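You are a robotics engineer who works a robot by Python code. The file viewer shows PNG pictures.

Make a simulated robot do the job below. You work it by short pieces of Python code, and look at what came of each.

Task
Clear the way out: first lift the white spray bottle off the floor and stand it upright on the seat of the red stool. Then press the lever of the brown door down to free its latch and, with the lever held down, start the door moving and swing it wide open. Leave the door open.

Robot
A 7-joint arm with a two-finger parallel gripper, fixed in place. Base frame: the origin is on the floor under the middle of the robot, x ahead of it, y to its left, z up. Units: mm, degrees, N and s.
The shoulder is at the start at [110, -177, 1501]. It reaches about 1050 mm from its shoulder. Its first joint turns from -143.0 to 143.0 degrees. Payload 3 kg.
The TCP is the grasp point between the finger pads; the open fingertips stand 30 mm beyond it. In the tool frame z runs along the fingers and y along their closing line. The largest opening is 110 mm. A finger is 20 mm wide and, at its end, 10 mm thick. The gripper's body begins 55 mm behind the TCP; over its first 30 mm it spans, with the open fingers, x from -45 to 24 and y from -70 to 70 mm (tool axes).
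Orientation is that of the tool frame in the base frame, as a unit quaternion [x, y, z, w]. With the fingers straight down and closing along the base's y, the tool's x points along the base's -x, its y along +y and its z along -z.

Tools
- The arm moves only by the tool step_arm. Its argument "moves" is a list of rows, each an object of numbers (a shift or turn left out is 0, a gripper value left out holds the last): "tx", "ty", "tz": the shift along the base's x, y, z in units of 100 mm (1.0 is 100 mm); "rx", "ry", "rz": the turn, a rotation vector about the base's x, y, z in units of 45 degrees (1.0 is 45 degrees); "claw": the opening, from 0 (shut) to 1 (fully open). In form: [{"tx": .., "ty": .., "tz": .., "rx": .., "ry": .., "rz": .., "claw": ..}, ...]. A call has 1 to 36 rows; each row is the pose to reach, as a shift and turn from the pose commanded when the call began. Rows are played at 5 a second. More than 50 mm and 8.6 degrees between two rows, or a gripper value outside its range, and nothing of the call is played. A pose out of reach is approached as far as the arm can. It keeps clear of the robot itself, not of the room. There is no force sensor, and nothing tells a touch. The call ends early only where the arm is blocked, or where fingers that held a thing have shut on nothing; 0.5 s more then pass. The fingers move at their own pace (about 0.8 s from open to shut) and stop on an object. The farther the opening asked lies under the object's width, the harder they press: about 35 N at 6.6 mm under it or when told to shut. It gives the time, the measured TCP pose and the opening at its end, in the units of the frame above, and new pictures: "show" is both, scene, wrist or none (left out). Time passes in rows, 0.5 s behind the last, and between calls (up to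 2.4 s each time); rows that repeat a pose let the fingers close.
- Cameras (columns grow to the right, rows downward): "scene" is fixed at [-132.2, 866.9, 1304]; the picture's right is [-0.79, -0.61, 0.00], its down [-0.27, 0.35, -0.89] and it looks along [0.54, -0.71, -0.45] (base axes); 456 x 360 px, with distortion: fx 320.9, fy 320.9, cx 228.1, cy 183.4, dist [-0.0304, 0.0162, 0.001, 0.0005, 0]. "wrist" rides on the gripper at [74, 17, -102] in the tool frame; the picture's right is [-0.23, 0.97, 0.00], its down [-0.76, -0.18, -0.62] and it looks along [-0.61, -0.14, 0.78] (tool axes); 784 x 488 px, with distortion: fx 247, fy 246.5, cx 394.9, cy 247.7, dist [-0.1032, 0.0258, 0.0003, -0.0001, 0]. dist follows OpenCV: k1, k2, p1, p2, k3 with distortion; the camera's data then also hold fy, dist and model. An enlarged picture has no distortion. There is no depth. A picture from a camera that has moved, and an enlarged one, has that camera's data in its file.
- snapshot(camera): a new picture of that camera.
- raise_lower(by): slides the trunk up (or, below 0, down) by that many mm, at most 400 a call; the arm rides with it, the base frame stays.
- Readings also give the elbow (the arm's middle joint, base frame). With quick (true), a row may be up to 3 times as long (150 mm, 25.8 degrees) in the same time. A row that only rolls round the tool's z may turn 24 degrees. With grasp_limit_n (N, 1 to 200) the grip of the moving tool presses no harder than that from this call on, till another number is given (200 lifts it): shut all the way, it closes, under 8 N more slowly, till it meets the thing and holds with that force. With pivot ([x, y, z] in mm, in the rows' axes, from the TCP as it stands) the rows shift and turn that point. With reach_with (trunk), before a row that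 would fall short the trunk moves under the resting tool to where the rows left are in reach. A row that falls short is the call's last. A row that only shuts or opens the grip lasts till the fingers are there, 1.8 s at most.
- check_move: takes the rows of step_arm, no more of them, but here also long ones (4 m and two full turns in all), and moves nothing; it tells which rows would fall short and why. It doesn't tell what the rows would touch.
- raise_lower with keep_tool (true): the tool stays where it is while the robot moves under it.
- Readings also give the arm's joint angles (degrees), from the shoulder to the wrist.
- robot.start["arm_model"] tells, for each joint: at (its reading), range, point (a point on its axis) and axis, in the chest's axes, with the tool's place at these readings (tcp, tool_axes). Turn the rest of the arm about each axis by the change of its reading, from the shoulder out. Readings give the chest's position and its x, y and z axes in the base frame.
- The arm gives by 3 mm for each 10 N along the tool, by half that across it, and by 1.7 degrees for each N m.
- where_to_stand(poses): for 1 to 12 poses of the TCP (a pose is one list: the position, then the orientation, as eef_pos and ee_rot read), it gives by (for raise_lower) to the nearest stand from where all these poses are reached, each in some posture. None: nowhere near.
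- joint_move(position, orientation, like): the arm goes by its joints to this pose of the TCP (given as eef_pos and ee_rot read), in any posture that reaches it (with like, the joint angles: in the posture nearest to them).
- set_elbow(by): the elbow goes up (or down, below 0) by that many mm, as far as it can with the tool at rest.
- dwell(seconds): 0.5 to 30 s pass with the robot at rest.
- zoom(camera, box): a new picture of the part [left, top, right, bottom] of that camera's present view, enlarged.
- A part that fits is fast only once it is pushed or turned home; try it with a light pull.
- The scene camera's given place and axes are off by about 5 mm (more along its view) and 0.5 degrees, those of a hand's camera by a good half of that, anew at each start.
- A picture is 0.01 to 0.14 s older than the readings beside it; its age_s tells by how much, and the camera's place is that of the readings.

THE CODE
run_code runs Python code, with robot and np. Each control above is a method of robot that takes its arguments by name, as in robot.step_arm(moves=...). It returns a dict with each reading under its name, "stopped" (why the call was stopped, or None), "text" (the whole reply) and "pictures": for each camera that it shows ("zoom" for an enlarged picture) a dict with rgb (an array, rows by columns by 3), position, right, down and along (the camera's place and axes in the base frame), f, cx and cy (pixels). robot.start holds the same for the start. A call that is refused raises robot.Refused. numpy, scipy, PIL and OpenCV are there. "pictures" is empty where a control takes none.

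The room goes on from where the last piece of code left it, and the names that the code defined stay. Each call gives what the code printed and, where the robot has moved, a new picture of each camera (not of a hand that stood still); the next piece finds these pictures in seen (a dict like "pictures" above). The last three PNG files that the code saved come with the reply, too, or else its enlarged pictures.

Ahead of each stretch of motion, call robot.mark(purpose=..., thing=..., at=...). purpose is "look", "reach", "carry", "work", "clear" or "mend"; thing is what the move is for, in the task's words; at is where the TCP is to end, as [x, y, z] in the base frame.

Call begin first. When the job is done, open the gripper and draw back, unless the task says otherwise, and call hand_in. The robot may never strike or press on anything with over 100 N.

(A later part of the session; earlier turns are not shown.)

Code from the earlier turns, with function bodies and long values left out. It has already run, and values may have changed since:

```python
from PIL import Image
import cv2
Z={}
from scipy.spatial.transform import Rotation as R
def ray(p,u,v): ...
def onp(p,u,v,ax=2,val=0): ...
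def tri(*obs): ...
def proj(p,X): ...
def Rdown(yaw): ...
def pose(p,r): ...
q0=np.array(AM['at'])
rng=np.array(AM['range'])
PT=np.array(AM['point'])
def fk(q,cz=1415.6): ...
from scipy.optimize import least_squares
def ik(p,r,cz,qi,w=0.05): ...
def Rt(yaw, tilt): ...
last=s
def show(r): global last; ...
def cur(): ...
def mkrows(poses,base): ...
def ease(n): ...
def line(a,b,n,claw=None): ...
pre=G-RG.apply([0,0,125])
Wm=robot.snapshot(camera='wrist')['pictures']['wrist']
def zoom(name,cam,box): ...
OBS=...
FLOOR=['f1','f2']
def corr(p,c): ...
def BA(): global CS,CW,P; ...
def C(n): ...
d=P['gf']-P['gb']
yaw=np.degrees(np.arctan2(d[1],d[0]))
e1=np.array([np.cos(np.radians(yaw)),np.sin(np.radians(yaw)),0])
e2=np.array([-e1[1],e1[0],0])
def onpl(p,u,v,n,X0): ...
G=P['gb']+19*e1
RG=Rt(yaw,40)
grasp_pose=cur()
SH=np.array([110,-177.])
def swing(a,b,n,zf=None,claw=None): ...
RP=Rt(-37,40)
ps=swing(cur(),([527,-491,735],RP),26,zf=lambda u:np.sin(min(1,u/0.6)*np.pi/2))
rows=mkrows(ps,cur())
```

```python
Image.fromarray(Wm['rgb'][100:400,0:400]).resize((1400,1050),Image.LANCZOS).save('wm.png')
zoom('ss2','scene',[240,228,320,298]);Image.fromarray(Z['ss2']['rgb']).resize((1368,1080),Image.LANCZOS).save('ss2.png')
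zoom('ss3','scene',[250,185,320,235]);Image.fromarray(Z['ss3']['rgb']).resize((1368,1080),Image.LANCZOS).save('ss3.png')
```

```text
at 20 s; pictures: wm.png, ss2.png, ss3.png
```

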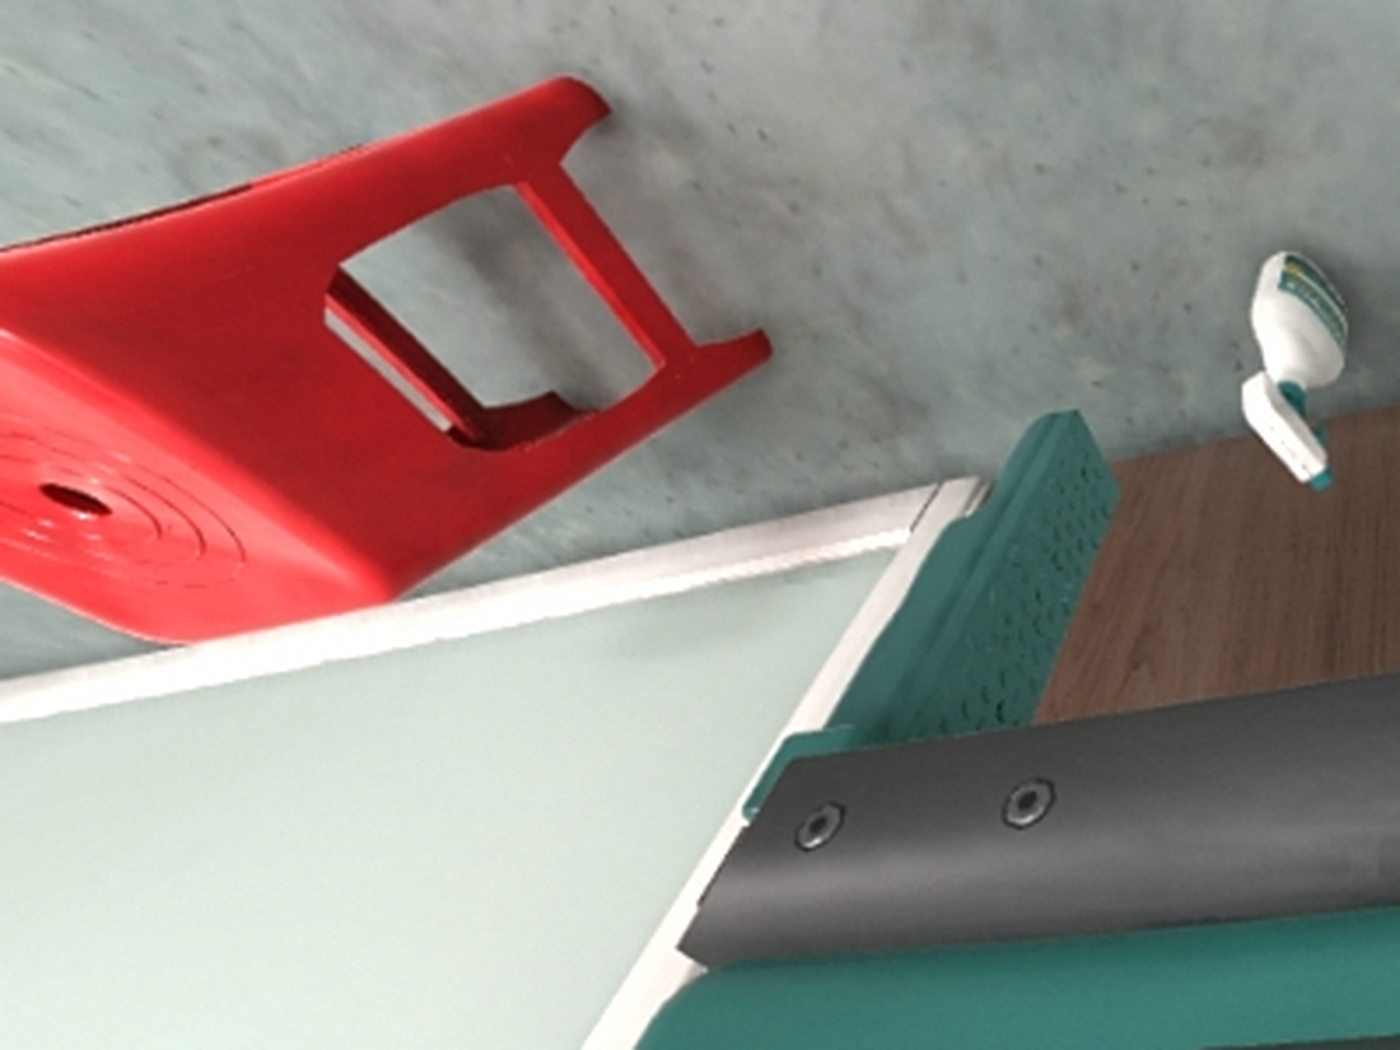

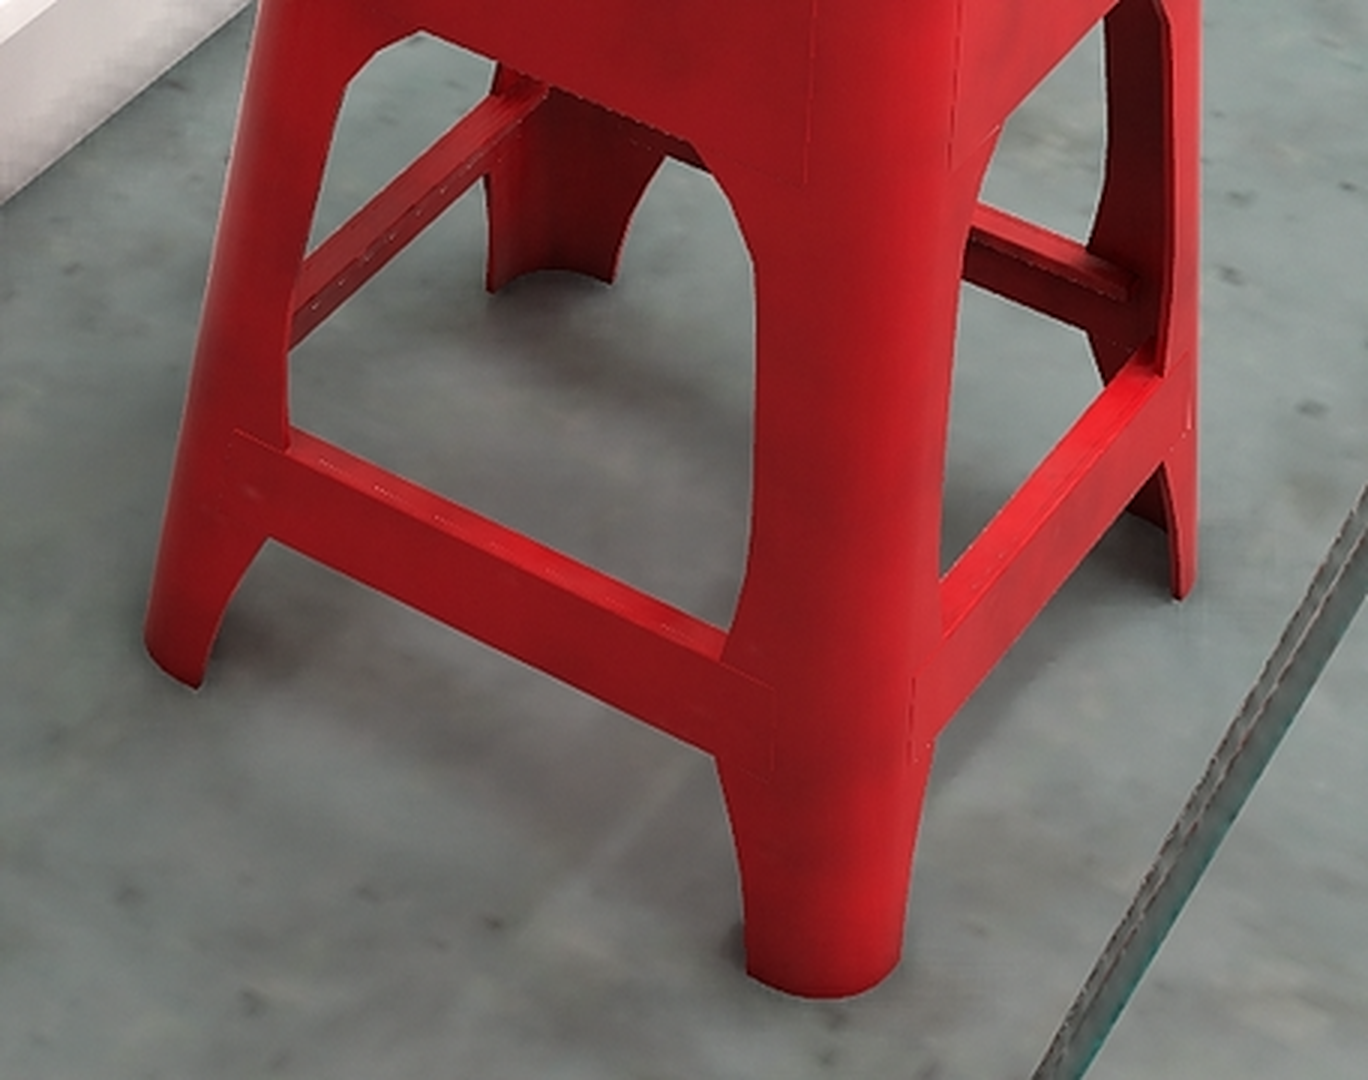

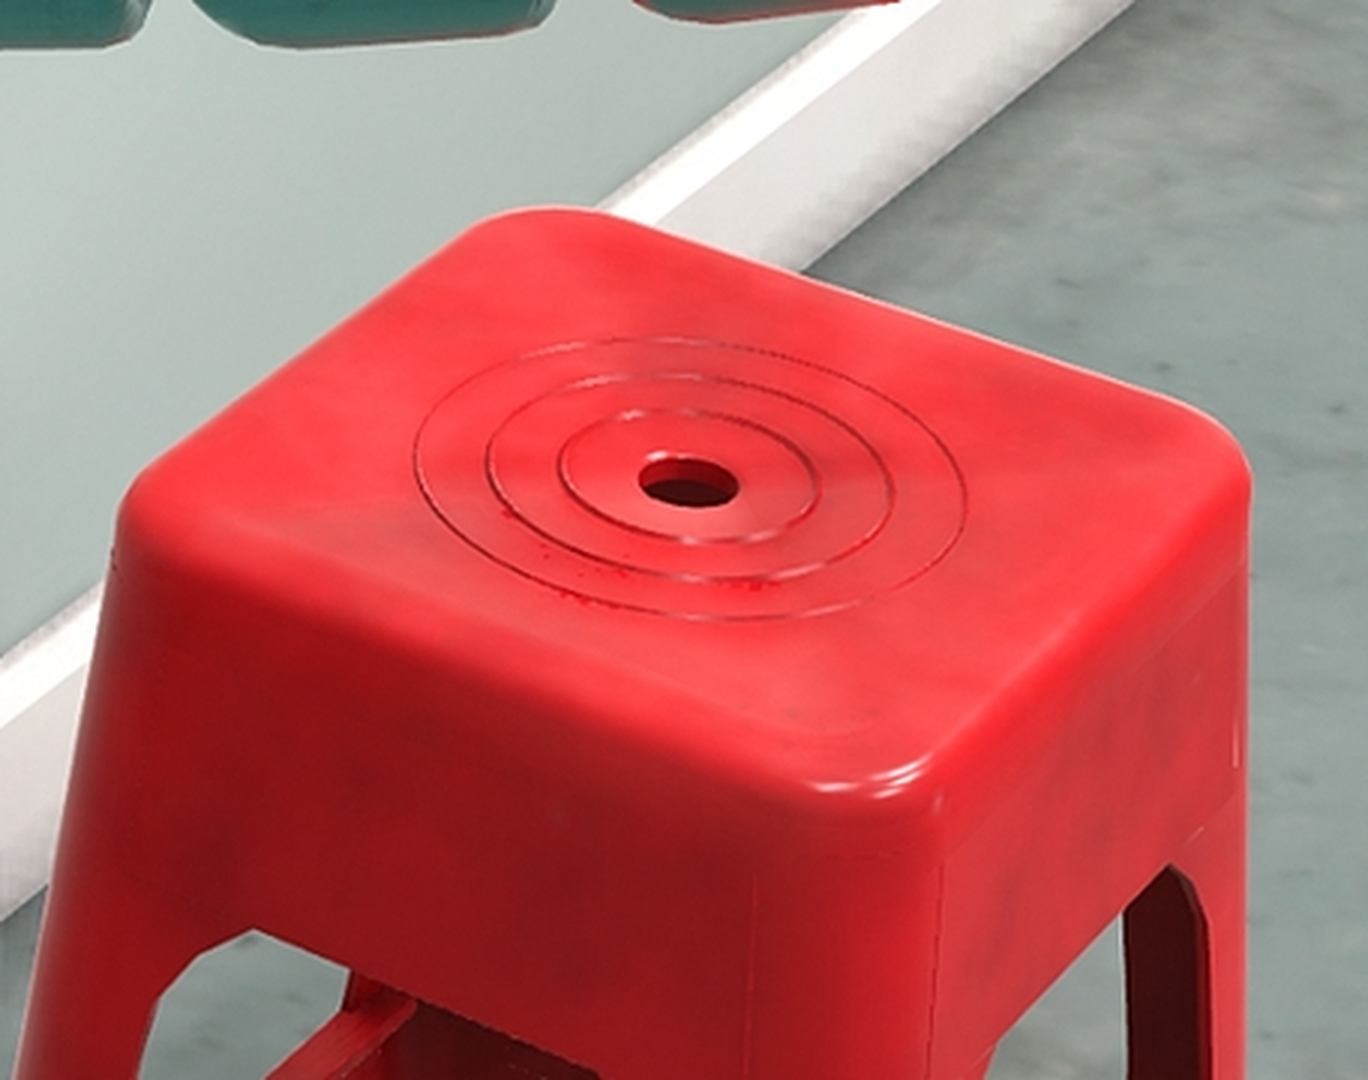

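```python
Z['wm']=Wm
def u3(u,v): return ((u+.5)/3-.5,(v+.5)/3-.5)
def um(u,v): return ((u+.5)/3.5-.5,(v+.5)/3.5-.5+100)
OBS['hole']=[('ss3',*u3(689,480)),('ws',300,319),('wm',*um(76,498))]
OBS['ft1']=[('ss2',*u3(198,688)),('ws',700,265),('wm',*um(763,329))]
OBS['ft2']=[('ss2',*u3(748,974)),('ws',592,77),('wm',*um(611,109))]
OBS['cb1']=[('ss2',*u3(268,538)),('ws',657,269),('wm',*um(696,346))]
OBS['cb2']=[('ss2',*u3(716,756)),('ws',562,112),('wm',*um(560,163))]
FLOOR+=['ft1','ft2'];BA()
a=onp(C('ss2'),*u3(748,974));b=onp(C('ss2'),*u3(613,282));print(a,b,(a+b)/2)
print(onp(C('ss3'),*u3(689,480),1,((a+b)/2)[1]))
```

```text
cost 6.070409980087446 90 [-1.62  0.94 -2.18 -0.09 -0.26 -0.33] [ 0.26 -0.65 -1.72 -0.09 -0.08 -0.22]
gf [797.28 265.46 272.69] [2.31 2.23 1.48]
gb [737.03 241.01 268.38] [2.41 2.16 1.56]
ht [895.82 593.93 295.  ] [1.49 2.45 1.56]
hb [895.61 594.49 205.65] [1.54 2.46 1.65]
hole [ 533.41 -495.05  418.37] [4.27 4.85 3.01]
new [714.76 253.31  45.  ] [3.06 2.64 3.83]
f1 [901.6  595.98   0.65] [2.1  2.75 1.38]
f2 [886.51 655.87   0.21] [1.97 2.79 1.34]
ft1 [ 653.04 -342.2    -0.01] [4.06 3.85 1.46]
ft2 [ 416.09 -342.61    0.22] [3.97 3.85 1.45]
cb1 [ 629.96 -351.15   79.56] [4.58 5.82 5.62]
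cb2 [ 440.18 -349.16   83.23] [4.08 5.12 4.64]
[ 416.62 -342.51    0.  ] [ 654.54 -655.94    0.  ] [ 535.58 -499.23    0.  ]
[ 535.2  -499.23  416.02]
at 20 s; pictures: none, as the robot has not moved
```

```python
ps=swing(cur(),([528,-492,722],RP),27,zf=lambda u:np.sin(min(1,u/0.6)*np.pi/2))
show(robot.step_arm(moves=mkrows(ps,cur())))
zoom('ss4','scene',[240,120,340,230]);
```

```text
{'stopped': None, 'time_s': 26.7, 'eef_pos': [528.9, -491.4, 725.8], 'ee_rot': [0.299, 0.89, -0.108, 0.326], 'gripper_width': 23.7, 'joint angles': [37.0, 5.0, 29.2, 34.9, 50.5, -31.6, 40.6], 'elbow': [204.2, -421.0, 828.1], 'trunk travel left (down, up)': [-488.0, 402.0], 'chest position': [1.2, -2.5, 1094.7]}
at 27 s; pictures: scene, wrist, ss4.png
```

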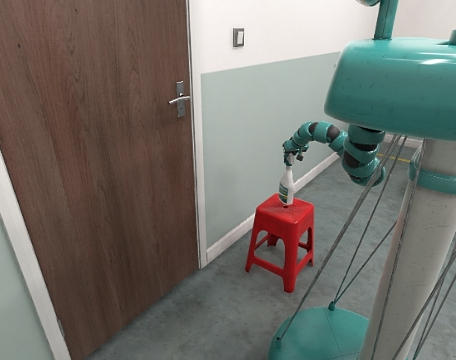

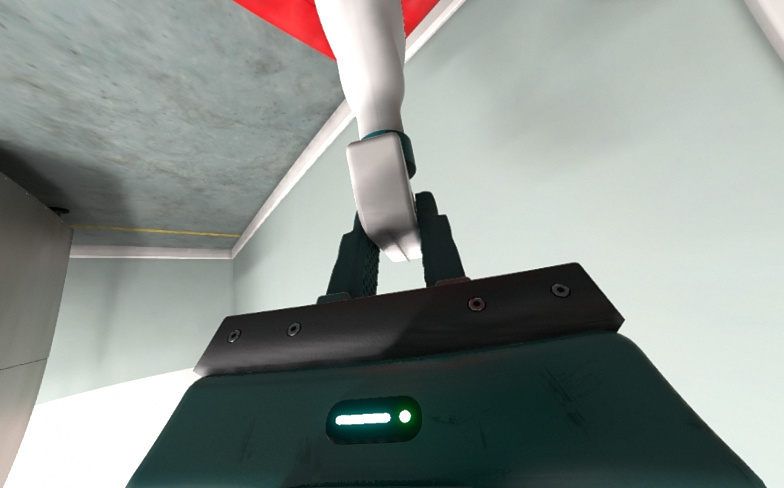

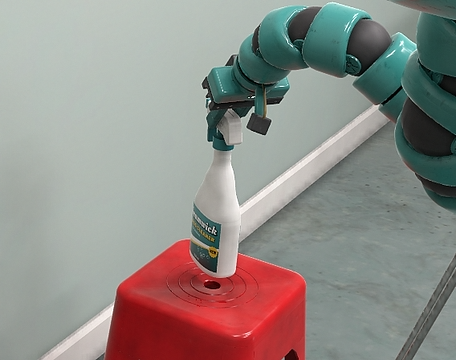

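```python
p,r=cur()
ps=line((p,r),(p+[0,0,-45],r),7)
show(robot.step_arm(moves=mkrows(ps,cur())))
zoom('ss5','scene',[260,170,315,225]);
```

```text
{'stopped': None, 'time_s': 28.4, 'eef_pos': [528.7, -489.1, 687.4], 'ee_rot': [0.298, 0.89, -0.108, 0.326], 'gripper_width': 23.7, 'joint angles': [33.4, 3.1, 28.1, 33.5, 43.5, -29.7, 38.3], 'elbow': [199.3, -403.4, 797.3], 'trunk travel left (down, up)': [-488.0, 402.0], 'chest position': [0.7, -1.9, 1096.6]}
at 28 s; pictures: scene, wrist, ss5.png
```

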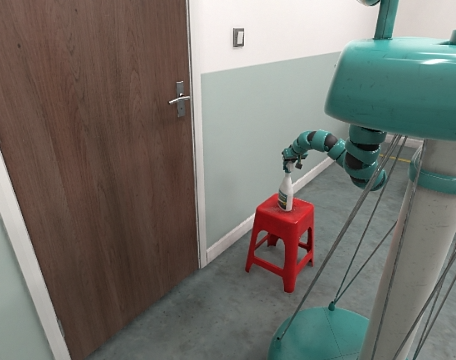

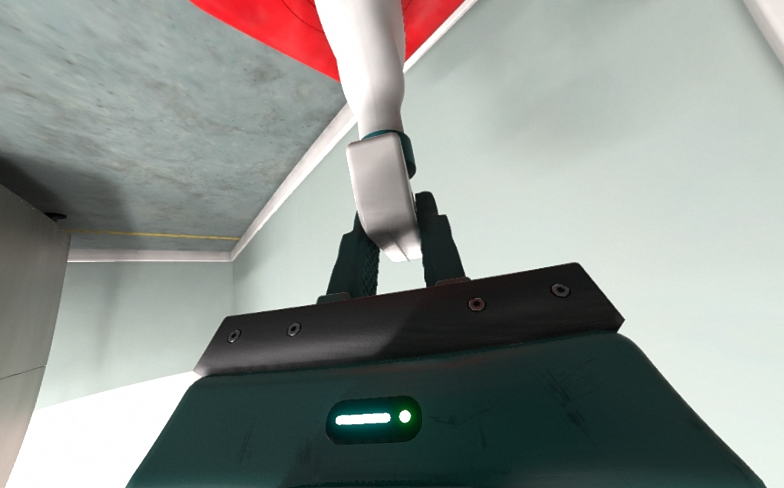

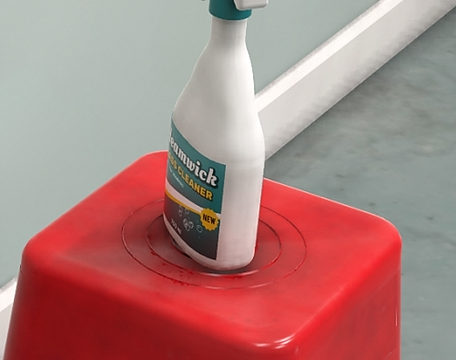

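```python
p=zoom('ss6','scene',[272,192,302,218])
im=cv2.resize(p['rgb'],None,fx=3,fy=3,interpolation=cv2.INTER_LANCZOS4)
pc,rc=cur()
def held(X): return pc+rc.apply(grasp_pose[1].inv().apply(X-grasp_pose[0]))
bc=P['gb']+26.5*e1;bc[2]=0
print(held(bc),held(P['new']))
for X,col in ((P['hole'],(0,0,255)),(held(bc),(0,255,0)),(held(P['new']),(255,0,255))):
    u=proj(C('ss6'),X)[0]*3+1;cv2.circle(im,(int(u[0]),int(u[1])),5,col,-1)
Image.fromarray(im).save('ss6.png')
```

```text
[ 532.67 -494.15  422.57] [ 510.46 -453.06  467.76]
at 28 s; pictures: ss6.png
```

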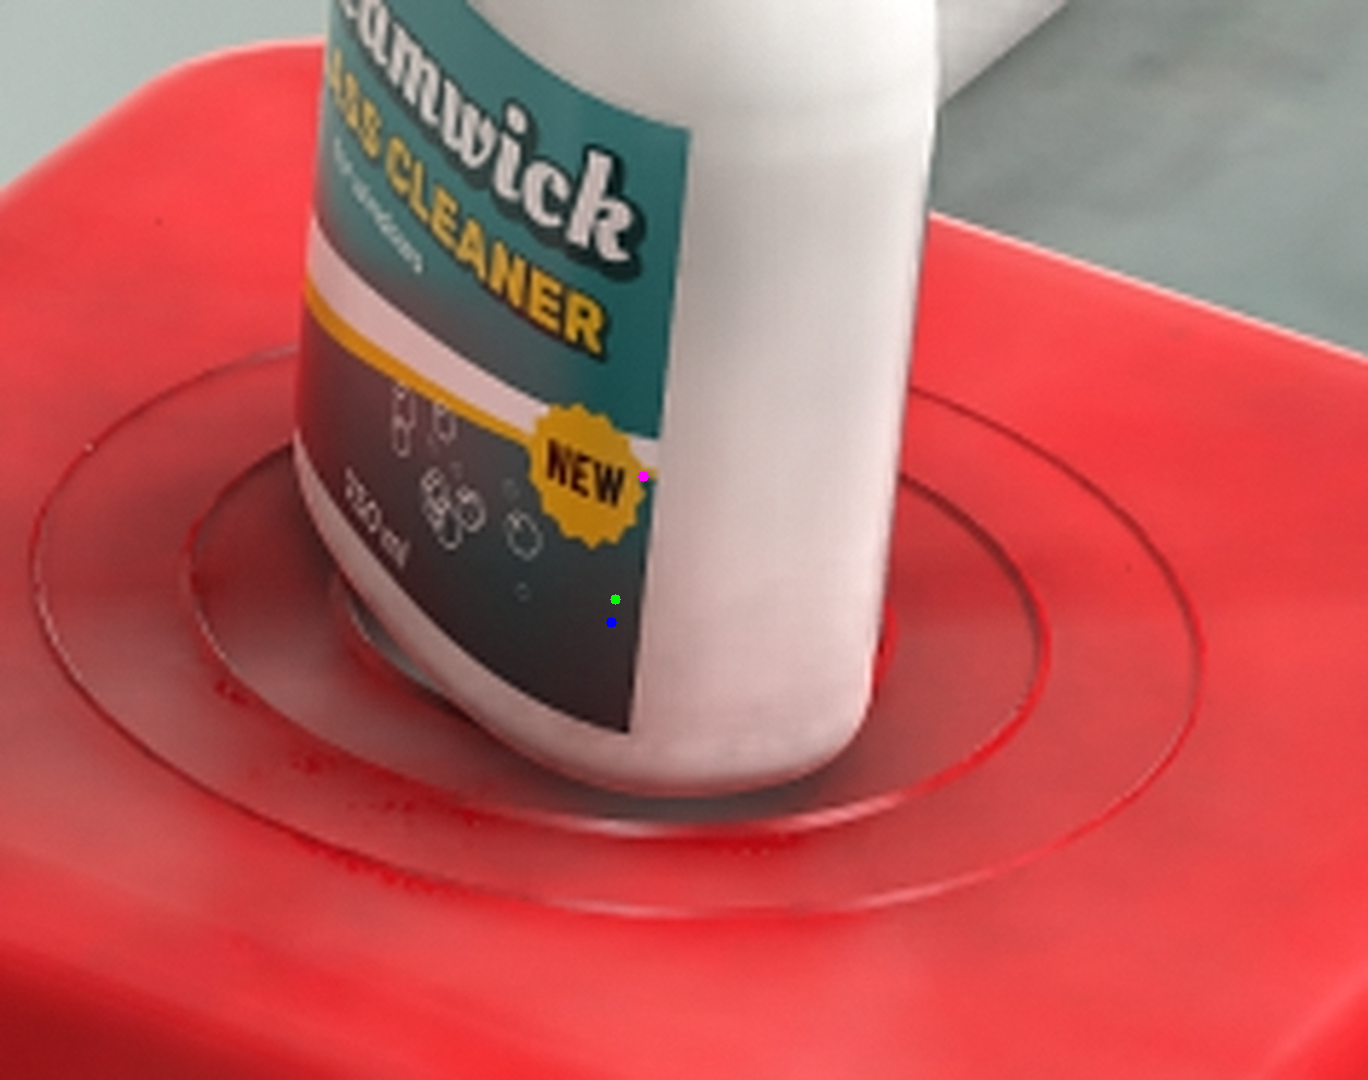

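```python
def jac(q,cz):
    p,r,_=fk(q,cz);J=np.zeros((6,7))
    for i in range(7):
        d=np.zeros(7);d[i]=1e-3;a,b,_=fk(q+d,cz);J[:3,i]=(a-p)/1e-3;J[3:,i]=(b*r.inv()).as_rotvec()*300/1e-3
    return p,r,J
def sim(q,poses,cz,k=0.0):
    q=np.array(q,float);out=[];mid=rng.mean(1);half=(rng[:,1]-rng[:,0])/2
    for ps in poses:
        for it in range(12):
            p,r,J=jac(q,cz);e=np.r_[ps[0]-p,(ps[1]*r.inv()).as_rotvec()*300]
            Ji=J.T@np.linalg.inv(J@J.T+0.05*np.eye(6));n=np.linalg.norm(e)
            x=(q-mid)/half;g=-np.sign(x)*np.maximum(abs(x)-0.8,0)*half
            q=np.clip(q+Ji@e*min(1,12/max(n,1e-9))+k*(np.eye(7)-Ji@J)@g,rng[:,0],rng[:,1])
        out.append((q.copy(),n))
    return out
qa=[-72.5, 31.7, 11.2, 1.4, -2.0, -33.5, 49.8]
for k in (0,.3):
    print(sim(qa,line(fk(np.array(qa),696)[:2],(pre,Rt(23,40)),10),696,k)[-1],'real [-67.8, 12.7, 30.0, 19.9, 32.9, -29.2, 28.3]')
    qb=[-70.4, 21.1, 22.1, 4.6, 12.4, -16.2, 9.2]
    print(sim(qb,swing(fk(np.array(qb),1094)[:2],([528,-492,722],RP),27),1094,k)[-1],'real [37.0, 5.0, 29.2, 34.9, 50.5, -31.6, 40.6]')
H=np.array([895.7,594.2,0])
def Rz(a): return R.from_euler('z',a,degrees=True)
def Rx(a): return R.from_euler('x',a,degrees=True)
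def door(ps,th): return (H+Rz(-th).apply(ps[0]-H),Rz(-th)*ps[1])+tuple(ps[2:])
LP=np.array([850,-141,1015.])
def lever(ps,a): return (LP+Rx(-a).apply(ps[0]-LP),Rx(-a)*ps[1])+tuple(ps[2:])
RA=Rx(90)*Rt(0,90)
g=(LP+[0,85,0],RA)
print(robot.where_to_stand(poses=[pose(*g),pose(*lever(g,45)),pose(*door(lever(g,45),5)),pose(*door(g,20)),pose(*door(g,30))])['text'])
print(robot.check_move(moves=[dict(tz=0.3)]))
print(fk(np.array(last['joint angles']),last['chest position'][2]))
```

```text
(array([-64.78,  34.5 ,  17.96, -11.21, -33.63,  -6.25,  32.18]), np.float64(2.4035114105961827e-13)) real [-67.8, 12.7, 30.0, 19.9, 32.9, -29.2, 28.3]
(array([-84.13,  -8.6 ,  36.  , -17.  , 134.31, -31.4 , -51.02]), np.float64(185.24719254530706)) real [37.0, 5.0, 29.2, 34.9, 50.5, -31.6, 40.6]
(array([-65.14,  34.51,  18.4 , -11.06, -32.38,  -6.36,  30.39]), np.float64(0.0034062493416555)) real [-67.8, 12.7, 30.0, 19.9, 32.9, -29.2, 28.3]
(array([-111.62,   -4.78,   35.8 ,  -17.  ,  131.65,  -39.  ,  -91.93]), np.float64(671.7163003172496)) real [37.0, 5.0, 29.2, 34.9, 50.5, -31.6, 40.6]
by: 0.0
{'stopped': None, 'text': 'every row is in reach', 'every row is in reach': '', 'pictures': {}}
(array([ 430.7 , -536.05,  623.17]), Rotation.from_matrix(array([[-0.61,  0.6 ,  0.52],
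                            [ 0.46,  0.8 , -0.39],
                            [-0.65,  0.  , -0.76]])), array([[ 110.2 , -176.7 , 1181.7 ],
       [ 187.95, -227.67, 1012.57],
       [ 198.44, -249.82,  885.28],
       [ 106.27, -448.01,  743.44],
       [ 162.13, -439.79,  775.95],
       [ 329.73, -459.98,  771.63],
       [ 360.83, -483.37,  725.96]]))
at 28 s; pictures: scene, wrist
```

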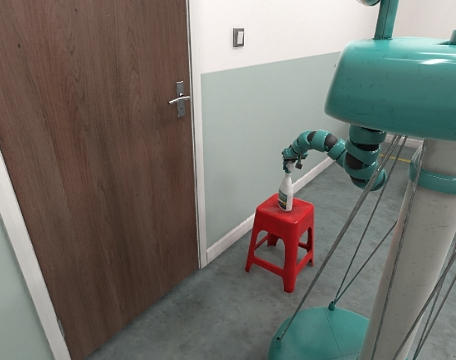

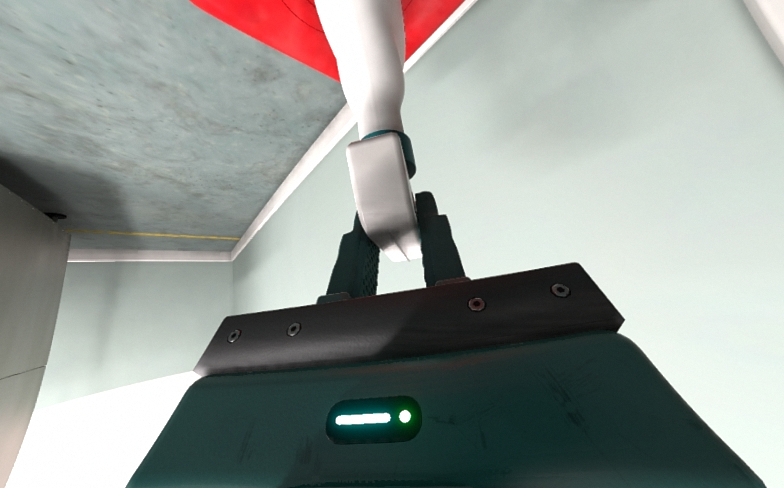

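```python
DATA=[([-72.78,31.86,11.37,1.29,-2.19,-33.42,49.7],[497.3,396.1,1122.2],[352.5,226.7,1378.3],[2.3,1.6,1415.6]),
([-72.5,31.7,11.2,1.4,-2.0,-33.5,49.8],[496.7,394.3,402.6],[356.4,227.2,655.3],[.5,.5,698]),
([-67.8,12.7,30.0,19.9,32.9,-29.2,28.3],[677.7,219.6,365.3],[412.2,-1.0,467.8],[1.3,-.5,695.3]),
([-69.6,20.9,21.7,4.9,11.9,-16.4,9.8],[754.2,250.6,264.8],[424.3,90.0,473.3],[1.4,-.3,695.4]),
([37.0,5.0,29.2,34.9,50.5,-31.6,40.6],[528.9,-491.4,725.8],[204.2,-421.0,828.1],[1.2,-2.5,1094.7]),
([33.4,3.1,28.1,33.5,43.5,-29.7,38.3],[528.7,-489.1,687.4],[199.3,-403.4,797.3],[.7,-1.9,1096.6])]
SEQ=[0,1,1,1,2,2,3,3,3,3,4,5,5,5,6]
AXL=np.array([[0,0,-1],[0,-1,0],[-1,0,0],[0,-1,0],[0,0,-1],[0,-1,0],[0,0,-1.]])
KK=[np.cross(np.eye(3),a) for a in AXL]
def fk2(q,cz,L=None,cxy=(2,0)):
    L=LL if L is None else L
    p=np.array([107.9+cxy[0],-178.3+cxy[1],85.1+cz]);Rm=np.eye(3);pts=[]
    a=np.radians(q);Rs=[np.eye(3)+np.sin(a[j])*KK[j]+(1-np.cos(a[j]))*KK[j]@KK[j] for j in range(7)]
    for i,j in enumerate(SEQ):
        pts.append(p);Rm=Rm@Rs[j];p=p-Rm[:,2]*L[i]
    return p,Rm@np.diag([-1,1,-1.]),np.array(pts)
def f(L):
    res=[]
    for q,t,e,c in DATA:
        p,Rm,pts=fk2(q,c[2],L,c[:2]);res+=list(p-t)
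    p,Rm,pts=fk2(q0,0,L,(0,0))
    for j in (1,2,3,5,6): res+=list(3*(pts[np.array(SEQ)==j].mean(0)-PT[j]))
    return np.r_[res,0.02*(L-65)]
o=least_squares(f,np.full(15,65.));LL=o.x;print(LL,o.fun)
for q,t,e,c in DATA:
    p,Rm,pts=fk2(q,c[2],LL,c[:2]);d=np.linalg.norm(pts-e,axis=1);print(d.argmin(),d.min(),pts[6:10].mean(0)-e,R.from_matrix(Rm).as_quat())
print(fk2(q0,0,LL,(0,0))[2],PT)
```

```text
[-262.4   974.51 -829.18  402.56   78.58  517.27 -699.57   12.9   916.2  -318.74 -318.73  730.04 -590.99  295.5   120.87] [ -4.52   8.5   16.24  -5.5    8.91  15.27  15.22 -26.71 -47.39 -21.72   2.35 -13.78   8.75   3.63  10.81  -6.35  -3.44  -2.81   1.36   6.12   6.25 -25.39
 -28.2    3.37 -31.45   1.31  -9.58 -22.38  13.09   7.11  -9.54  28.32   0.03  -6.55  18.19 -17.88   6.75   0.27   9.05 -15.29  -1.04  17.02  -7.67  -7.67
  13.3  -13.12   4.61   1.12]
11 123.37297616485152 [-8.18  2.34 -4.79] [-0.  1.  0.  0.]
11 127.14365863665849 [-13.1    0.79  -2.05] [-0.  1. -0. -0.]
11 168.8691846808462 [-70.76 -43.76 -39.43] [-0.19  0.92  0.07  0.34]
11 125.60069504870317 [-16.33  12.71  -2.1 ] [-0.18  0.92  0.06  0.34]
11 116.45633363581135 [-136.5   190.27  -29.72] [ 0.3   0.89 -0.11  0.33]
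11 130.78144229219183 [-141.82  172.23    0.68] [ 0.3   0.89 -0.11  0.33]
[[ 107.9  -178.3    85.1 ]
 [ 107.9  -178.3   347.5 ]
 [ 260.18  313.04 -480.19]
 [  40.08 -397.11 -113.07]
 [ 158.69  -14.43  -73.92]
 [ 196.19   54.22  -66.43]
 [ 527.74  448.55  -20.04]
 [  79.91  -83.15  -98.44]
 [  88.15  -73.38  -96.71]
 [ 672.28  617.72   46.81]
 [ 469.63  378.39  -10.18]
 [ 266.99  139.06  -67.18]
 [ 700.85  651.46 -353.82]
 [ 490.28  402.78  139.21]
 [ 490.42  402.94 -156.29]] [[ 107.9 -178.3   85.1]
 [ 135.6  -89.5  -84. ]
 [ 185.9   29.3  -71.3]
 [ 352.5  227.   -38.9]
 [ 393.9  275.9  -27.1]
 [ 493.5  393.4  -96.3]
 [ 493.6  393.5 -156.3]]
at 28 s; pictures: none, as the robot has not moved
```

```python
def f(L):
    res=[]
    for q,t,e,c in DATA:
        p,Rm,pts=fk2(q,c[2],L,c[:2]);res+=list(p-t)
    p,Rm,pts=fk2(q0,0,L,(0,0))
    for j in (1,2,3,4,5,6): res+=list(3*(pts[np.array(SEQ)==j][-1]-PT[j]))
    return np.r_[res,0.05*(L-65)]
o=least_squares(f,np.full(15,65.));LL=o.x;print(LL,o.fun)
for q,t,e,c in DATA:
    p,Rm,pts=fk2(q,c[2],LL,c[:2]);d=np.linalg.norm(pts-e,axis=1);print(d.argmin(),d.min())
def fk(q,cz):
    p,Rm,pts=fk2(q,cz);return p,R.from_matrix(Rm),pts
for k in (0,.3):
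    print(sim(qa,line(fk(np.array(qa),696)[:2],(pre,Rt(23,40)),10),696,k)[-1],'real [-67.8, 12.7, 30.0, 19.9, 32.9, -29.2, 28.3]')
    print(sim(qb,swing(fk(np.array(qb),1094)[:2],([528,-492,722],RP),27),1094,k)[-1],'real [37.0, 5.0, 29.2, 34.9, 50.5, -31.6, 40.6]')
```

```text
[ 91.9   52.71  72.64  64.16  66.19  67.21  61.96  61.02  70.43  65.15  61.5   61.98  66.68  60.02 136.77] [-1.25 -0.75  0.31 -2.62 -0.84 -0.54 -1.75  0.63 -0.3   1.06 -1.9  -0.28 -0.4   0.81  0.44  0.18 -1.74  0.12 -0.54 -0.02  0.79  0.03  0.04  0.34  0.13 -0.07
 -0.26  0.2  -0.   -0.7   0.47  0.72  0.    0.26  0.51 -0.06  1.34 -0.61  0.38 -0.04  0.06  0.11 -0.15 -0.2   0.27  0.01 -0.17 -0.15  0.08 -0.25  3.59]
9 3.4429782086276046
9 2.9457357699302245
9 2.275536368343799
9 2.082122673684305
9 2.0066921031766696
9 3.152716748097156
(array([-67.82,  12.82,  29.8 ,  19.8 ,  32.21, -29.24,  28.01]), np.float64(1.5805845104980665e-13)) real [-67.8, 12.7, 30.0, 19.9, 32.9, -29.2, 28.3]
(array([ 34.8 ,   5.12,  36.  ,  34.19,  59.14, -28.78,  45.8 ]), np.float64(0.0027261380644762407)) real [37.0, 5.0, 29.2, 34.9, 50.5, -31.6, 40.6]
(array([-102.15,    8.48,   36.  ,   14.92,   53.83,  -28.44,   32.8 ]), np.float64(334.0134841520612)) real [-67.8, 12.7, 30.0, 19.9, 32.9, -29.2, 28.3]
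(array([ 37.06,   4.94,  29.03,  34.63,  50.4 , -31.46,  39.56]), np.float64(0.004142582731604801)) real [37.0, 5.0, 29.2, 34.9, 50.5, -31.6, 40.6]
at 28 s; pictures: none, as the robot has not moved
```

```python
SEQa=np.array(SEQ)
def fkj(q,cz):
    p=np.array([109.9,-178.3,85.1+cz]);Rm=np.eye(3);pts=[];axs=[]
    a=np.radians(q);Rs=[np.eye(3)+np.sin(a[j])*KK[j]+(1-np.cos(a[j]))*KK[j]@KK[j] for j in range(7)]
    for i,j in enumerate(SEQ):
        pts.append(p);axs.append(Rm@AXL[j]);Rm=Rm@Rs[j];p=p-Rm[:,2]*LL[i]
    pts=np.array(pts);axs=np.array(axs);Jf=np.c_[np.cross(axs,p-pts),axs*300]*np.pi/180
    return p,Rm@np.diag([-1,1,-1.]),Jf.T@np.eye(7)[SEQa],pts
def sim(q,poses,cz,k=0.2):
    q=np.array(q,float);out=[];mid=rng.mean(1);half=(rng[:,1]-rng[:,0])/2
    for ps in poses:
        T=ps[1].as_matrix()
        for it in range(14):
            p,r,J,_=fkj(q,cz);e=np.r_[ps[0]-p,cv2.Rodrigues(T@r.T)[0][:,0]*300]
            Ji=J.T@np.linalg.inv(J@J.T+0.05*np.eye(6));n=np.linalg.norm(e)
            x=(q-mid)/half;g=-np.sign(x)*np.maximum(abs(x)-0.82,0)*half
            nv=np.linalg.svd(J)[2][-1];dn=nv*np.clip(k*(nv@g),-.15,.15)*(it<10)
            q=np.clip(q+Ji@e*min(1,12/max(n,1e-9))+dn,rng[:,0],rng[:,1])
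        out.append((q.copy(),n))
    return out
print(sim(qa,line(fk(np.array(qa),696)[:2],(pre,Rt(23,40)),10),696)[-1]);print(sim(qb,swing(fk(np.array(qb),1094)[:2],([528,-492,722],RP),27),1094)[-1])
def todoor(X,th): # r along door from hinge, n out of the front face's side (from hinge axis)
    Y=Rz(th).apply(np.atleast_2d(X)-H);return np.c_[-Y[:,1],-Y[:,0],Y[:,2]]
def fromdoor(r,n,z,th): return H+Rz(-th).apply([-n,-r,z])
def sdbox(Y,lo,hi):
    d=np.maximum(np.array(lo)-Y,Y-np.array(hi));return np.linalg.norm(np.maximum(d,0),axis=1)+np.minimum(d.max(1),0)
RAD=np.array([65,62,62,62,58,58,55,55,55,55,50,48,48,48,45.])
def armclear(q,cz,th):
    p,Rm,J,pts=fkj(q,cz)
    return (sdbox(todoor(pts,th),[0,-48,0],[802,-5,2100])-RAD).min(),(np.linalg.norm(pts[:,:2],axis=1)-RAD).min()
qn=np.array(last['joint angles'])
for cz in (1300,1400,1490):
  for nm,R0 in (('A',RA),('B',Rx(-90)*Rt(0,90))):
    for yo in (0,20):
        g=(LP+[0,85,0],Rz(yo)*R0)
        st=fk(qn,cz)[:2]
        ps=line(st,(g[0]-g[1].apply([0,0,120]),g[1]),20)+[(g[0]-g[1].apply([0,0,d]),g[1]) for d in (80,40,0)]+[lever(g,a) for a in range(5,45,5)]
        ths=[0]*len(ps);i1=len(ps)
        for th in range(2,38,2): ps.append(door(lever(g,max(0,min(40,60-5*th))),th));ths.append(th)
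        o=sim(qn,ps,cz)
        print(cz,nm,yo,'err',round(max(x[1] for x in o),1))
        for i in (22,i1-1,i1+11,i1+14,len(ps)-1): print('    ',ths[i],o[i][0].round(0),np.round(armclear(o[i][0],cz,ths[i])),round(o[i][1],1))
```

```text
(array([-83.15,  11.24,  36.  ,  15.96,  44.67, -26.98,  28.5 ]), np.float64(84.90211831718183))
(array([ 36.48,   5.02,  31.08,  34.51,  53.08, -30.7 ,  41.53]), np.float64(2.3499924605319803e-11))
1300 A 0 err 0.0
     0 [  1.  10. -13.  19. -41.  -6. 106.] [142. 144.] 0.0
     0 [ -8.  10.  -3.  18. -50.  -5.  93.] [142. 144.] 0.0
     24 [ -46.    3.  -11.   28. -100.  -22.  147.] [142.  94.] 0.0
     30 [ -59.    5.   -7.   26. -104.  -29.  151.] [142.  91.] 0.0
     36 [ -70.    7.   -5.   24. -107.  -35.  154.] [142.  83.] 0.0
1300 A 20 err 182.3
     0 [-4. 10.  0. 20. 40. -9. 54.] [134. 144.] 0.0
     0 [-14.  10.   9.  20.  26. -11.  43.] [134. 144.] 0.0
     24 [-28.  -2. -36.  31. -45.   0.  56.] [132.   4.] 47.8
     30 [-32.  -4. -36.  28. -44.   8.  40.] [134. -21.] 164.5
     36 [-31.  -6. -36.  23. -33.  15.  26.] [139. -42.] 180.6
1300 B 0 err 88.6
     0 [-53.   8.  30.  15. -24. -10. -14.] [142. 138.] 0.0
     0 [-60.   7.  31.  11. -43.  -8. -30.] [142. 134.] 0.0
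     24 [-69.   1.  24.  29. -45. -37. -19.] [142. 144.] 0.0
     30 [-83.   2.  22.  27. -56. -39. -22.] [151. 142.] 47.8
     36 [-93.   4.  18.  24. -69. -39. -24.] [155. 126.] 88.6
1300 B 20 err 687.2
     0 [-66.   4.  36.   9.   2.   2. -18.] [150. 137.] 78.8
     0 [-92. -13.  36.  10.  15.  -6.  -8.] [219. 144.] 292.2
     24 [-51.  -3.  36.  35.  -4. -35.   7.] [149. 144.] 123.7
     30 [-68.  -3.  36.  34. -17. -39.  -3.] [141. 144.] 50.7
     36 [-88.  -3.  36.  32. -25. -39.  -8.] [ 91. 144.] 155.8
1400 A 0 err 18.2
     0 [ 43.   9. -30.   5.  -8.   7.  46.] [142. 144.] 0.0
     0 [ 34.  11. -23.   4.  -5.   9.  17.] [142. 144.] 0.0
     24 [  1.  -4. -36.  18.  -8.  15.  25.] [143.  29.] 15.4
     30 [ -5.  -4. -36.  15.  -1.  22.  19.] [142.  16.] 16.8
     36 [ -8.  -2. -36.  11.   8.  30.  16.] [141.  28.] 6.0
1400 A 20 err 37.3
     0 [-3. 10. -1. 15. 88. -6.  1.] [134. 144.] 0.0
     0 [-28.  10.  16.  13.  59.  -4.  18.] [134. 144.] 0.0
     24 [-66.  -5.  25.  28. 139.  29.  -1.] [134. 144.] 0.0
     30 [-81.  -4.  22.  28. 131.  35.  -4.] [134. 144.] 0.0
     36 [-94.  -2.  18.  26. 122.  39.  -8.] [135. 144.] 4.3
1400 B 0 err 193.5
     0 [-60.   9.  26.   9. -73.  -7.  31.] [142. 131.] 0.0
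     0 [ -51.   11.   21.    6. -114.   -8.   23.] [142. 138.] 0.0
     24 [-141.   19.   36.  -16.  -91.  -17.   66.] [231. -15.] 181.0
     30 [-138.   25.   36.  -16.  -96.  -23.   64.] [255. -36.] 178.5
     36 [-123.   29.   36.  -15.  -91.  -29.   62.] [142. -23.] 0.0
1400 B 20 err 38.6
     0 [-13.  10.   6.  14. -77.   5.  -2.] [134. 144.] 0.0
     0 [-40.   9.  22.  11. -92.   3.   2.] [134. 144.] 0.0
     24 [-68.  -5.  28.  28. -37. -30.   2.] [134. 144.] 0.0
     30 [-83.  -4.  25.  28. -43. -36.  -2.] [134. 144.] 0.0
     36 [-96.  -2.  20.  26. -53. -39.  -6.] [140. 144.] 27.2
1490 A 0 err 104.7
     0 [ 22.  15. -18.  -0.   8.  14.  60.] [142. 144.] 0.0
     0 [-11.  22.  -1. -11.  11.  23.  46.] [160. 144.] 9.3
     24 [  1.  24. -34. -17.  86.  35.  74.] [142. 144.] 0.9
     30 [ -5.  22. -34. -14.  93.  38.  69.] [142. 144.] 0.0
     36 [-16.  20. -31. -11.  96.  39.  63.] [101. 144.] 36.4
1490 A 20 err 0.0
     0 [ 18.  13. -11.   5. 133. -10. -66.] [134. 144.] 0.0
     0 [  5.  13.  -5.   6. 129.  -5. -89.] [134. 144.] 0.0
     24 [ 22.  -9. -33.  18. 106. -11. -90.] [134.  16.] 0.0
     30 [  27.  -14.  -35.   17.  106.  -16. -104.] [134. -19.] 0.0
     36 [  36.  -19.  -34.   15.  108.  -21. -113.] [134. -34.] 0.0
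1490 B 0 err 131.4
     0 [ -41.   13.   14.    4. -136.  -10.   73.] [142. 144.] 0.0
     0 [ -12.   21.   -0.  -10. -164.  -22.   45.] [157. 144.] 9.6
     24 [ -2.  25. -33. -17. -91. -35.  76.] [142. 144.] 12.1
     30 [ -8.  23. -33. -15. -84. -38.  71.] [142. 144.] 0.0
     36 [-19.  21. -31. -11. -81. -39.  65.] [102. 144.] 26.7
1490 B 20 err 109.5
     0 [-141.  -13.   18.   -3.  -52.  -11.  108.] [138. 144.] 109.5
     0 [-141.  -14.   18.   -1.  -41.   -7.   62.] [138. 144.] 108.9
     24 [-82.  -5.  23.  22. -45. -29.  16.] [134. 144.] 0.0
     30 [-92.  -4.  19.  23. -50. -34.  11.] [134. 144.] 0.0
     36 [-99.  -1.  15.  21. -57. -37.   9.] [134. 144.] 0.0
at 28 s; pictures: none, as the robot has not moved
```

```python
def sim(q,poses,cz,k=0.2,soft=0.8,cap=.2):
    q=np.array(q,float);out=[];mid=rng.mean(1);half=(rng[:,1]-rng[:,0])/2
    for ps in poses:
        T=ps[1].as_matrix()
        for it in range(14):
            p,r,J,_=fkj(q,cz);e=np.r_[ps[0]-p,cv2.Rodrigues(T@r.T)[0][:,0]*300];n=np.linalg.norm(e);e=e*min(1,10/max(n,1e-9))
            x=(q-mid)/half;g=-np.sign(x)*np.maximum(abs(x)-soft,0)*half
            U,Sg,Vt=np.linalg.svd(J);nv=Vt[-1];dn=nv*np.clip(k*(nv@g),-cap,cap)*(it<10)
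            dq=J.T@np.linalg.solve(J@J.T+0.3*np.eye(6),e)
            sat=(q+dq>rng[:,1])|(q+dq<rng[:,0])
            if sat.any():
                J2=J*(~sat);dq=J2.T@np.linalg.solve(J2@J2.T+0.3*np.eye(6),e)
            q=np.clip(q+dq+dn,rng[:,0],rng[:,1])
        out.append((q.copy(),n,Sg[-1]))
    return out
for cz in (1200,1250,1300,1340):
    for yo in (-8,0,8):
        g=(LP+[0,85,0],Rz(yo)*RA)
        st=fk(qn,cz)[:2]
        ps=line(st,(g[0]-g[1].apply([0,0,120]),g[1]),20)+[(g[0]-g[1].apply([0,0,d]),g[1]) for d in (80,40,0)]+[lever(g,a) for a in range(5,45,5)]
        ths=[0]*len(ps);i1=len(ps)
        for th in range(2,38,2): ps.append(door(lever(g,max(0,min(40,80-4*th))),th));ths.append(th)
        o=sim(qn,ps,cz)
        print(cz,yo,'err',round(max(x[1] for x in o),1),'sv',round(min(x[2] for x in o[20:]),2))
        for i in (22,i1-1,i1+11,i1+14,len(ps)-1): print('    ',ths[i],o[i][0].round(0),np.round(armclear(o[i][0],cz,ths[i])),round(o[i][1],1),fk(o[i][0],cz)[2][9].round())
```

```text
1200 -8 err 12.0 sv 0.95
     0 [-13.  13.  -6.  22. -45. -14. 117.] [141. 144.] 0.0 [434. -55. 901.]
     0 [-19.  11.   4.  20. -48. -10.  99.] [141. 144.] 0.0 [ 422. -102.  858.]
     24 [-56.   7.   1.  29. -87. -30. 133.] [141. 134.] 0.0 [268.  48. 860.]
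     30 [-67.   9.   2.  27. -97. -34. 136.] [141. 119.] 0.0 [237.  83. 864.]
     36 [ -74.   11.    1.   24. -106.  -37.  140.] [141. 102.] 0.0 [204. 127. 875.]
1200 0 err 7.1 sv 1.36
     0 [-21.  12.   7.  23. -18. -14. 116.] [142. 144.] 0.0 [ 441. -113.  897.]
     0 [-32.  10.  19.  21. -16. -12.  96.] [142. 144.] 0.0 [ 427. -156.  884.]
     24 [-59.   5.  13.  31. -64. -33. 134.] [142. 138.] 0.0 [294. -15. 858.]
     30 [-73.   6.  13.  29. -76. -37. 135.] [142. 128.] 0.0 [261.  33. 860.]
     36 [-82.   8.   9.  26. -91. -39. 136.] [142. 107.] 0.0 [217.  91. 865.]
1200 8 err 0.0 sv 1.54
     0 [-11.  12.   1.  24.  -3. -13.  94.] [141. 144.] 0.0 [ 440. -122.  892.]
     0 [-23.  10.  15.  22.   3. -13.  73.] [141. 144.] 0.0 [ 432. -167.  886.]
     24 [-53.   4.   2.  33. -70. -27. 124.] [141. 142.] 0.0 [255.  -5. 846.]
     30 [-67.   5.   5.  32. -81. -32. 130.] [141. 133.] 0.0 [231.  26. 848.]
     36 [-79.   7.   5.  29. -92. -35. 133.] [141. 113.] 0.0 [198.  75. 855.]
1250 -8 err 1.6 sv 0.8
     0 [-18.  12.  -0.  21. -46. -13. 129.] [141. 144.] 0.0 [426. -73. 923.]
     0 [-26.  10.   9.  18. -59.  -9. 121.] [141. 144.] 0.0 [ 415. -114.  891.]
     24 [-57.   6.   2.  28. -86. -30. 142.] [141. 136.] 0.0 [259.  26. 883.]
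     30 [-67.   7.   2.  26. -95. -34. 144.] [141. 122.] 0.0 [228.  65. 888.]
     36 [ -75.    9.    1.   23. -102.  -38.  148.] [141. 103.] 0.0 [198. 109. 899.]
1250 0 err 0.0 sv 1.02
     0 [-10.  11.  -4.  22. -29. -10. 108.] [142. 144.] 0.0 [422. -87. 920.]
     0 [-21.  10.   8.  20. -29.  -9.  91.] [142. 144.] 0.0 [ 415. -132.  896.]
     24 [-53.   4.  -2.  30. -85. -26. 137.] [142. 129.] 0.0 [235.  14. 878.]
     30 [-65.   5.  -1.  28. -94. -31. 141.] [142. 117.] 0.0 [209.  45. 880.]
     36 [ -75.    8.    0.   25. -102.  -36.  145.] [142.  98.] 0.0 [183.  88. 889.]
1250 8 err 0.0 sv 1.32
     0 [ -7.  11.  -3.  22.  -5. -10.  89.] [141. 144.] 0.0 [ 424. -114.  917.]
     0 [-20.  10.  11.  21.  -2. -10.  71.] [141. 144.] 0.0 [ 420. -157.  907.]
     24 [-47.   3. -11.  31. -87. -20. 130.] [141.  92.] 0.0 [201.  17. 884.]
     30 [-61.   4.  -7.  30. -98. -26. 138.] [141.  90.] 0.0 [177.  36. 879.]
     36 [ -73.    6.   -4.   27. -104.  -32.  142.] [141.  83.] 0.0 [159.  69. 883.]
1300 -8 err 0.0 sv 0.65
     0 [-12.  11.  -6.  19. -63. -10. 139.] [141. 144.] 0.0 [413. -65. 954.]
     0 [-21.  10.   4.  16. -85.  -8. 141.] [141. 144.] 0.0 [ 407. -104.  922.]
     24 [-51.   5.  -5.  26. -96. -27. 151.] [141. 121.] 0.0 [232.  29. 915.]
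     30 [-64.   6.  -2.  24. -99. -33. 153.] [141. 114.] 0.0 [210.  57. 917.]
     36 [ -74.    9.   -0.   21. -101.  -39.  156.] [141. 101.] 0.0 [189.  97. 928.]
1300 0 err 0.0 sv 0.48
     0 [  1.  10. -13.  19. -41.  -6. 106.] [142. 144.] 0.0 [406. -73. 957.]
     0 [ -8.  10.  -3.  18. -50.  -5.  93.] [142. 144.] 0.0 [ 403. -108.  925.]
     24 [-48.   3.  -9.  28. -97. -23. 147.] [142. 101.] 0.0 [207.  17. 913.]
     30 [ -62.    4.   -5.   26. -100.  -30.  151.] [142. 100.] 0.0 [187.  38. 911.]
     36 [ -73.    7.   -2.   24. -102.  -36.  154.] [142.  92.] 0.0 [172.  74. 918.]
1300 8 err 0.0 sv 0.59
     0 [-3. 10. -7. 20. -4. -7. 83.] [141. 144.] 0.0 [ 412. -109.  947.]
     0 [-16.  10.   6.  19.  -8.  -7.  68.] [141. 144.] 0.0 [ 410. -145.  933.]
     24 [ -41.    2.  -17.   29. -101.  -16.  142.] [141.  64.] 0.0 [173.  22. 927.]
     30 [ -57.    3.  -11.   28. -105.  -24.  149.] [141.  68.] 0.0 [155.  28. 914.]
     36 [ -69.    5.   -7.   26. -107.  -31.  152.] [141.  68.] 0.0 [143.  56. 915.]
1340 -8 err 0.0 sv 0.68
     0 [ -8.  11.  -8.  17. -80.  -8. 154.] [141. 144.] 0.0 [407. -66. 980.]
     0 [ -23.   11.    5.   13. -104.   -8.  163.] [141. 144.] 0.0 [ 407. -104.  952.]
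     24 [-50.   5.  -5.  24. -98. -27. 159.] [141. 118.] 0.0 [224.  21. 940.]
     30 [ -62.    6.   -3.   23. -100.  -33.  161.] [141. 108.] 0.0 [202.  50. 943.]
     36 [ -72.    8.   -2.   20. -100.  -39.  164.] [141.  97.] 0.0 [183.  90. 955.]
1340 0 err 1.9 sv 0.27
     0 [ 11.   9. -19.  16. -61.  -3. 118.] [143. 144.] 1.9 [399. -71. 991.]
     0 [ -8.  10.  -3.  16. -84.  -4. 128.] [142. 144.] 0.0 [ 401. -111.  953.]
     24 [-47.   3.  -8.  26. -98. -23. 155.] [142. 104.] 0.0 [202.   5. 936.]
     30 [ -60.    4.   -5.   25. -101.  -30.  158.] [142.  99.] 0.0 [181.  28. 936.]
     36 [ -72.    6.   -3.   22. -102.  -36.  161.] [142.  89.] 0.0 [165.  66. 944.]
1340 8 err 10.3 sv 0.62
     0 [-0. 10. -8. 18. -1. -4. 77.] [141. 144.] 0.0 [ 405. -109.  973.]
     0 [-10.  10.   1.  17. -13.  -4.  65.] [141. 144.] 0.0 [ 404. -135.  958.]
     24 [-21.  -2. -36.  25.  16.   9.   4.] [141.  13.] 0.0 [ 148.   58. 1021.]
     30 [-31.  -1. -35.  24.  19.  16.   2.] [141.   2.] 0.0 [ 107.   69. 1019.]
     36 [-36.   1. -34.  21.  22.  24.   0.] [141.   3.] 0.0 [  86.   84. 1017.]
at 28 s; pictures: none, as the robot has not moved
```

```python
p,r=cur()
robot.mark(purpose='clear',thing='white spray bottle',at=(p+[0,0,165]).tolist())
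show(robot.step_arm(moves=[dict(tz=0.03,claw=0.35),dict(tz=0.04,claw=0.5),dict(tz=0.04,claw=0.6)]))
show(robot.raise_lower(by=165))
zoom('ss7','scene',[240,120,340,230])
preL=(LP+[-120,85,0],RA)
rows=mkrows(line(cur(),preL,22,0.6),cur());print(robot.check_move(moves=rows)['text'])
```

```text
{'stopped': None, 'time_s': 29.5, 'eef_pos': [528.1, -490.7, 684.1], 'ee_rot': [0.298, 0.891, -0.107, 0.324], 'gripper_width': 66.2, 'joint angles': [33.5, 3.1, 28.1, 33.5, 43.8, -29.7, 38.1], 'elbow': [199.3, -403.4, 797.3], 'trunk travel left (down, up)': [-488.0, 402.0], 'chest position': [1.2, -2.4, 1096.2]}
{'stopped': None, 'time_s': 32.1, 'eef_pos': [527.6, -490.4, 849.2], 'ee_rot': [0.3, 0.891, -0.108, 0.323], 'gripper_width': 66.2, 'joint angles': [33.5, 3.1, 28.1, 33.5, 43.9, -29.8, 38.1], 'elbow': [197.9, -406.4, 959.7], 'trunk travel left (down, up)': [-653.0, 237.0], 'chest position': [1.6, -3.0, 1260.0]}
every row is in reach
at 32 s; pictures: scene, wrist, ss7.png
```

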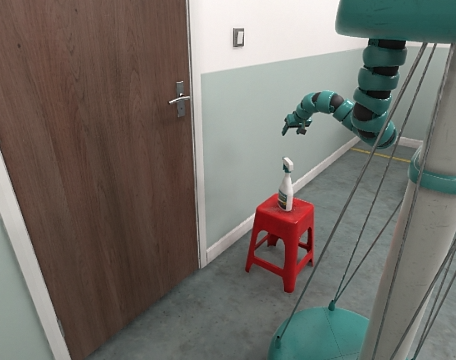

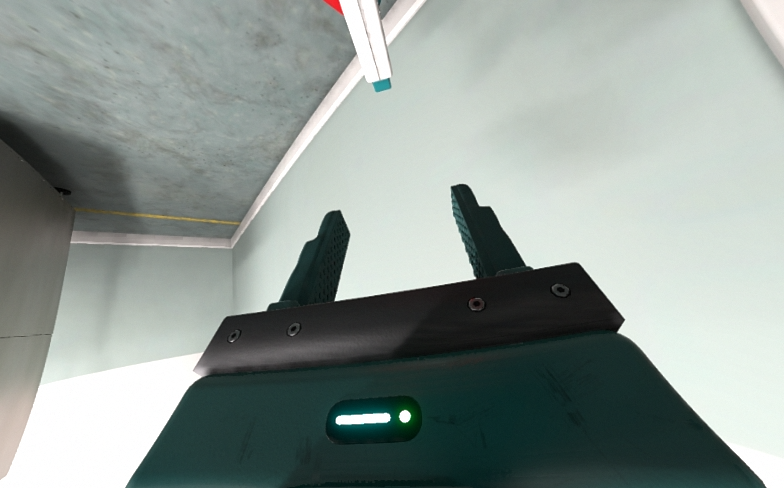

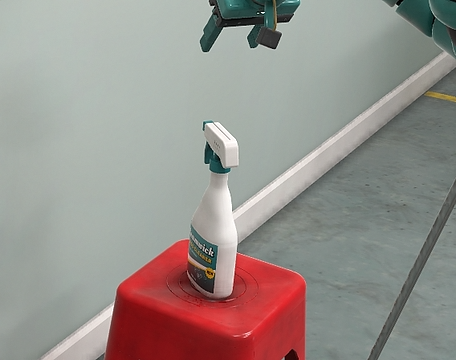

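```python
zoom('sl2','scene',[160,76,202,122]);Image.fromarray(Z['sl2']['rgb']).resize((1368,1080),Image.LANCZOS).save('sl2.png')
print(onp(C('sl'),233,153,0,897),onp(C('sl'),161,198,0,848))
robot.mark(purpose='reach',thing='lever of the brown door',at=(LP+[0,85,0]).tolist())
show(robot.step_arm(moves=rows))
```

```text
[ 897.   -122.62 1022.74] [ 848.     -5.98 1017.02]
{'stopped': None, 'time_s': 36.8, 'eef_pos': [731.0, -54.7, 1016.4], 'ee_rot': [0.501, 0.5, 0.498, 0.501], 'gripper_width': 66.2, 'joint angles': [-20.4, 4.4, 2.2, 29.6, -27.3, -15.6, 113.8], 'elbow': [330.7, -113.6, 886.7], 'trunk travel left (down, up)': [-653.0, 237.0], 'chest position': [1.8, -0.0, 1261.7]}
at 37 s; pictures: scene, wrist, sl2.png
```

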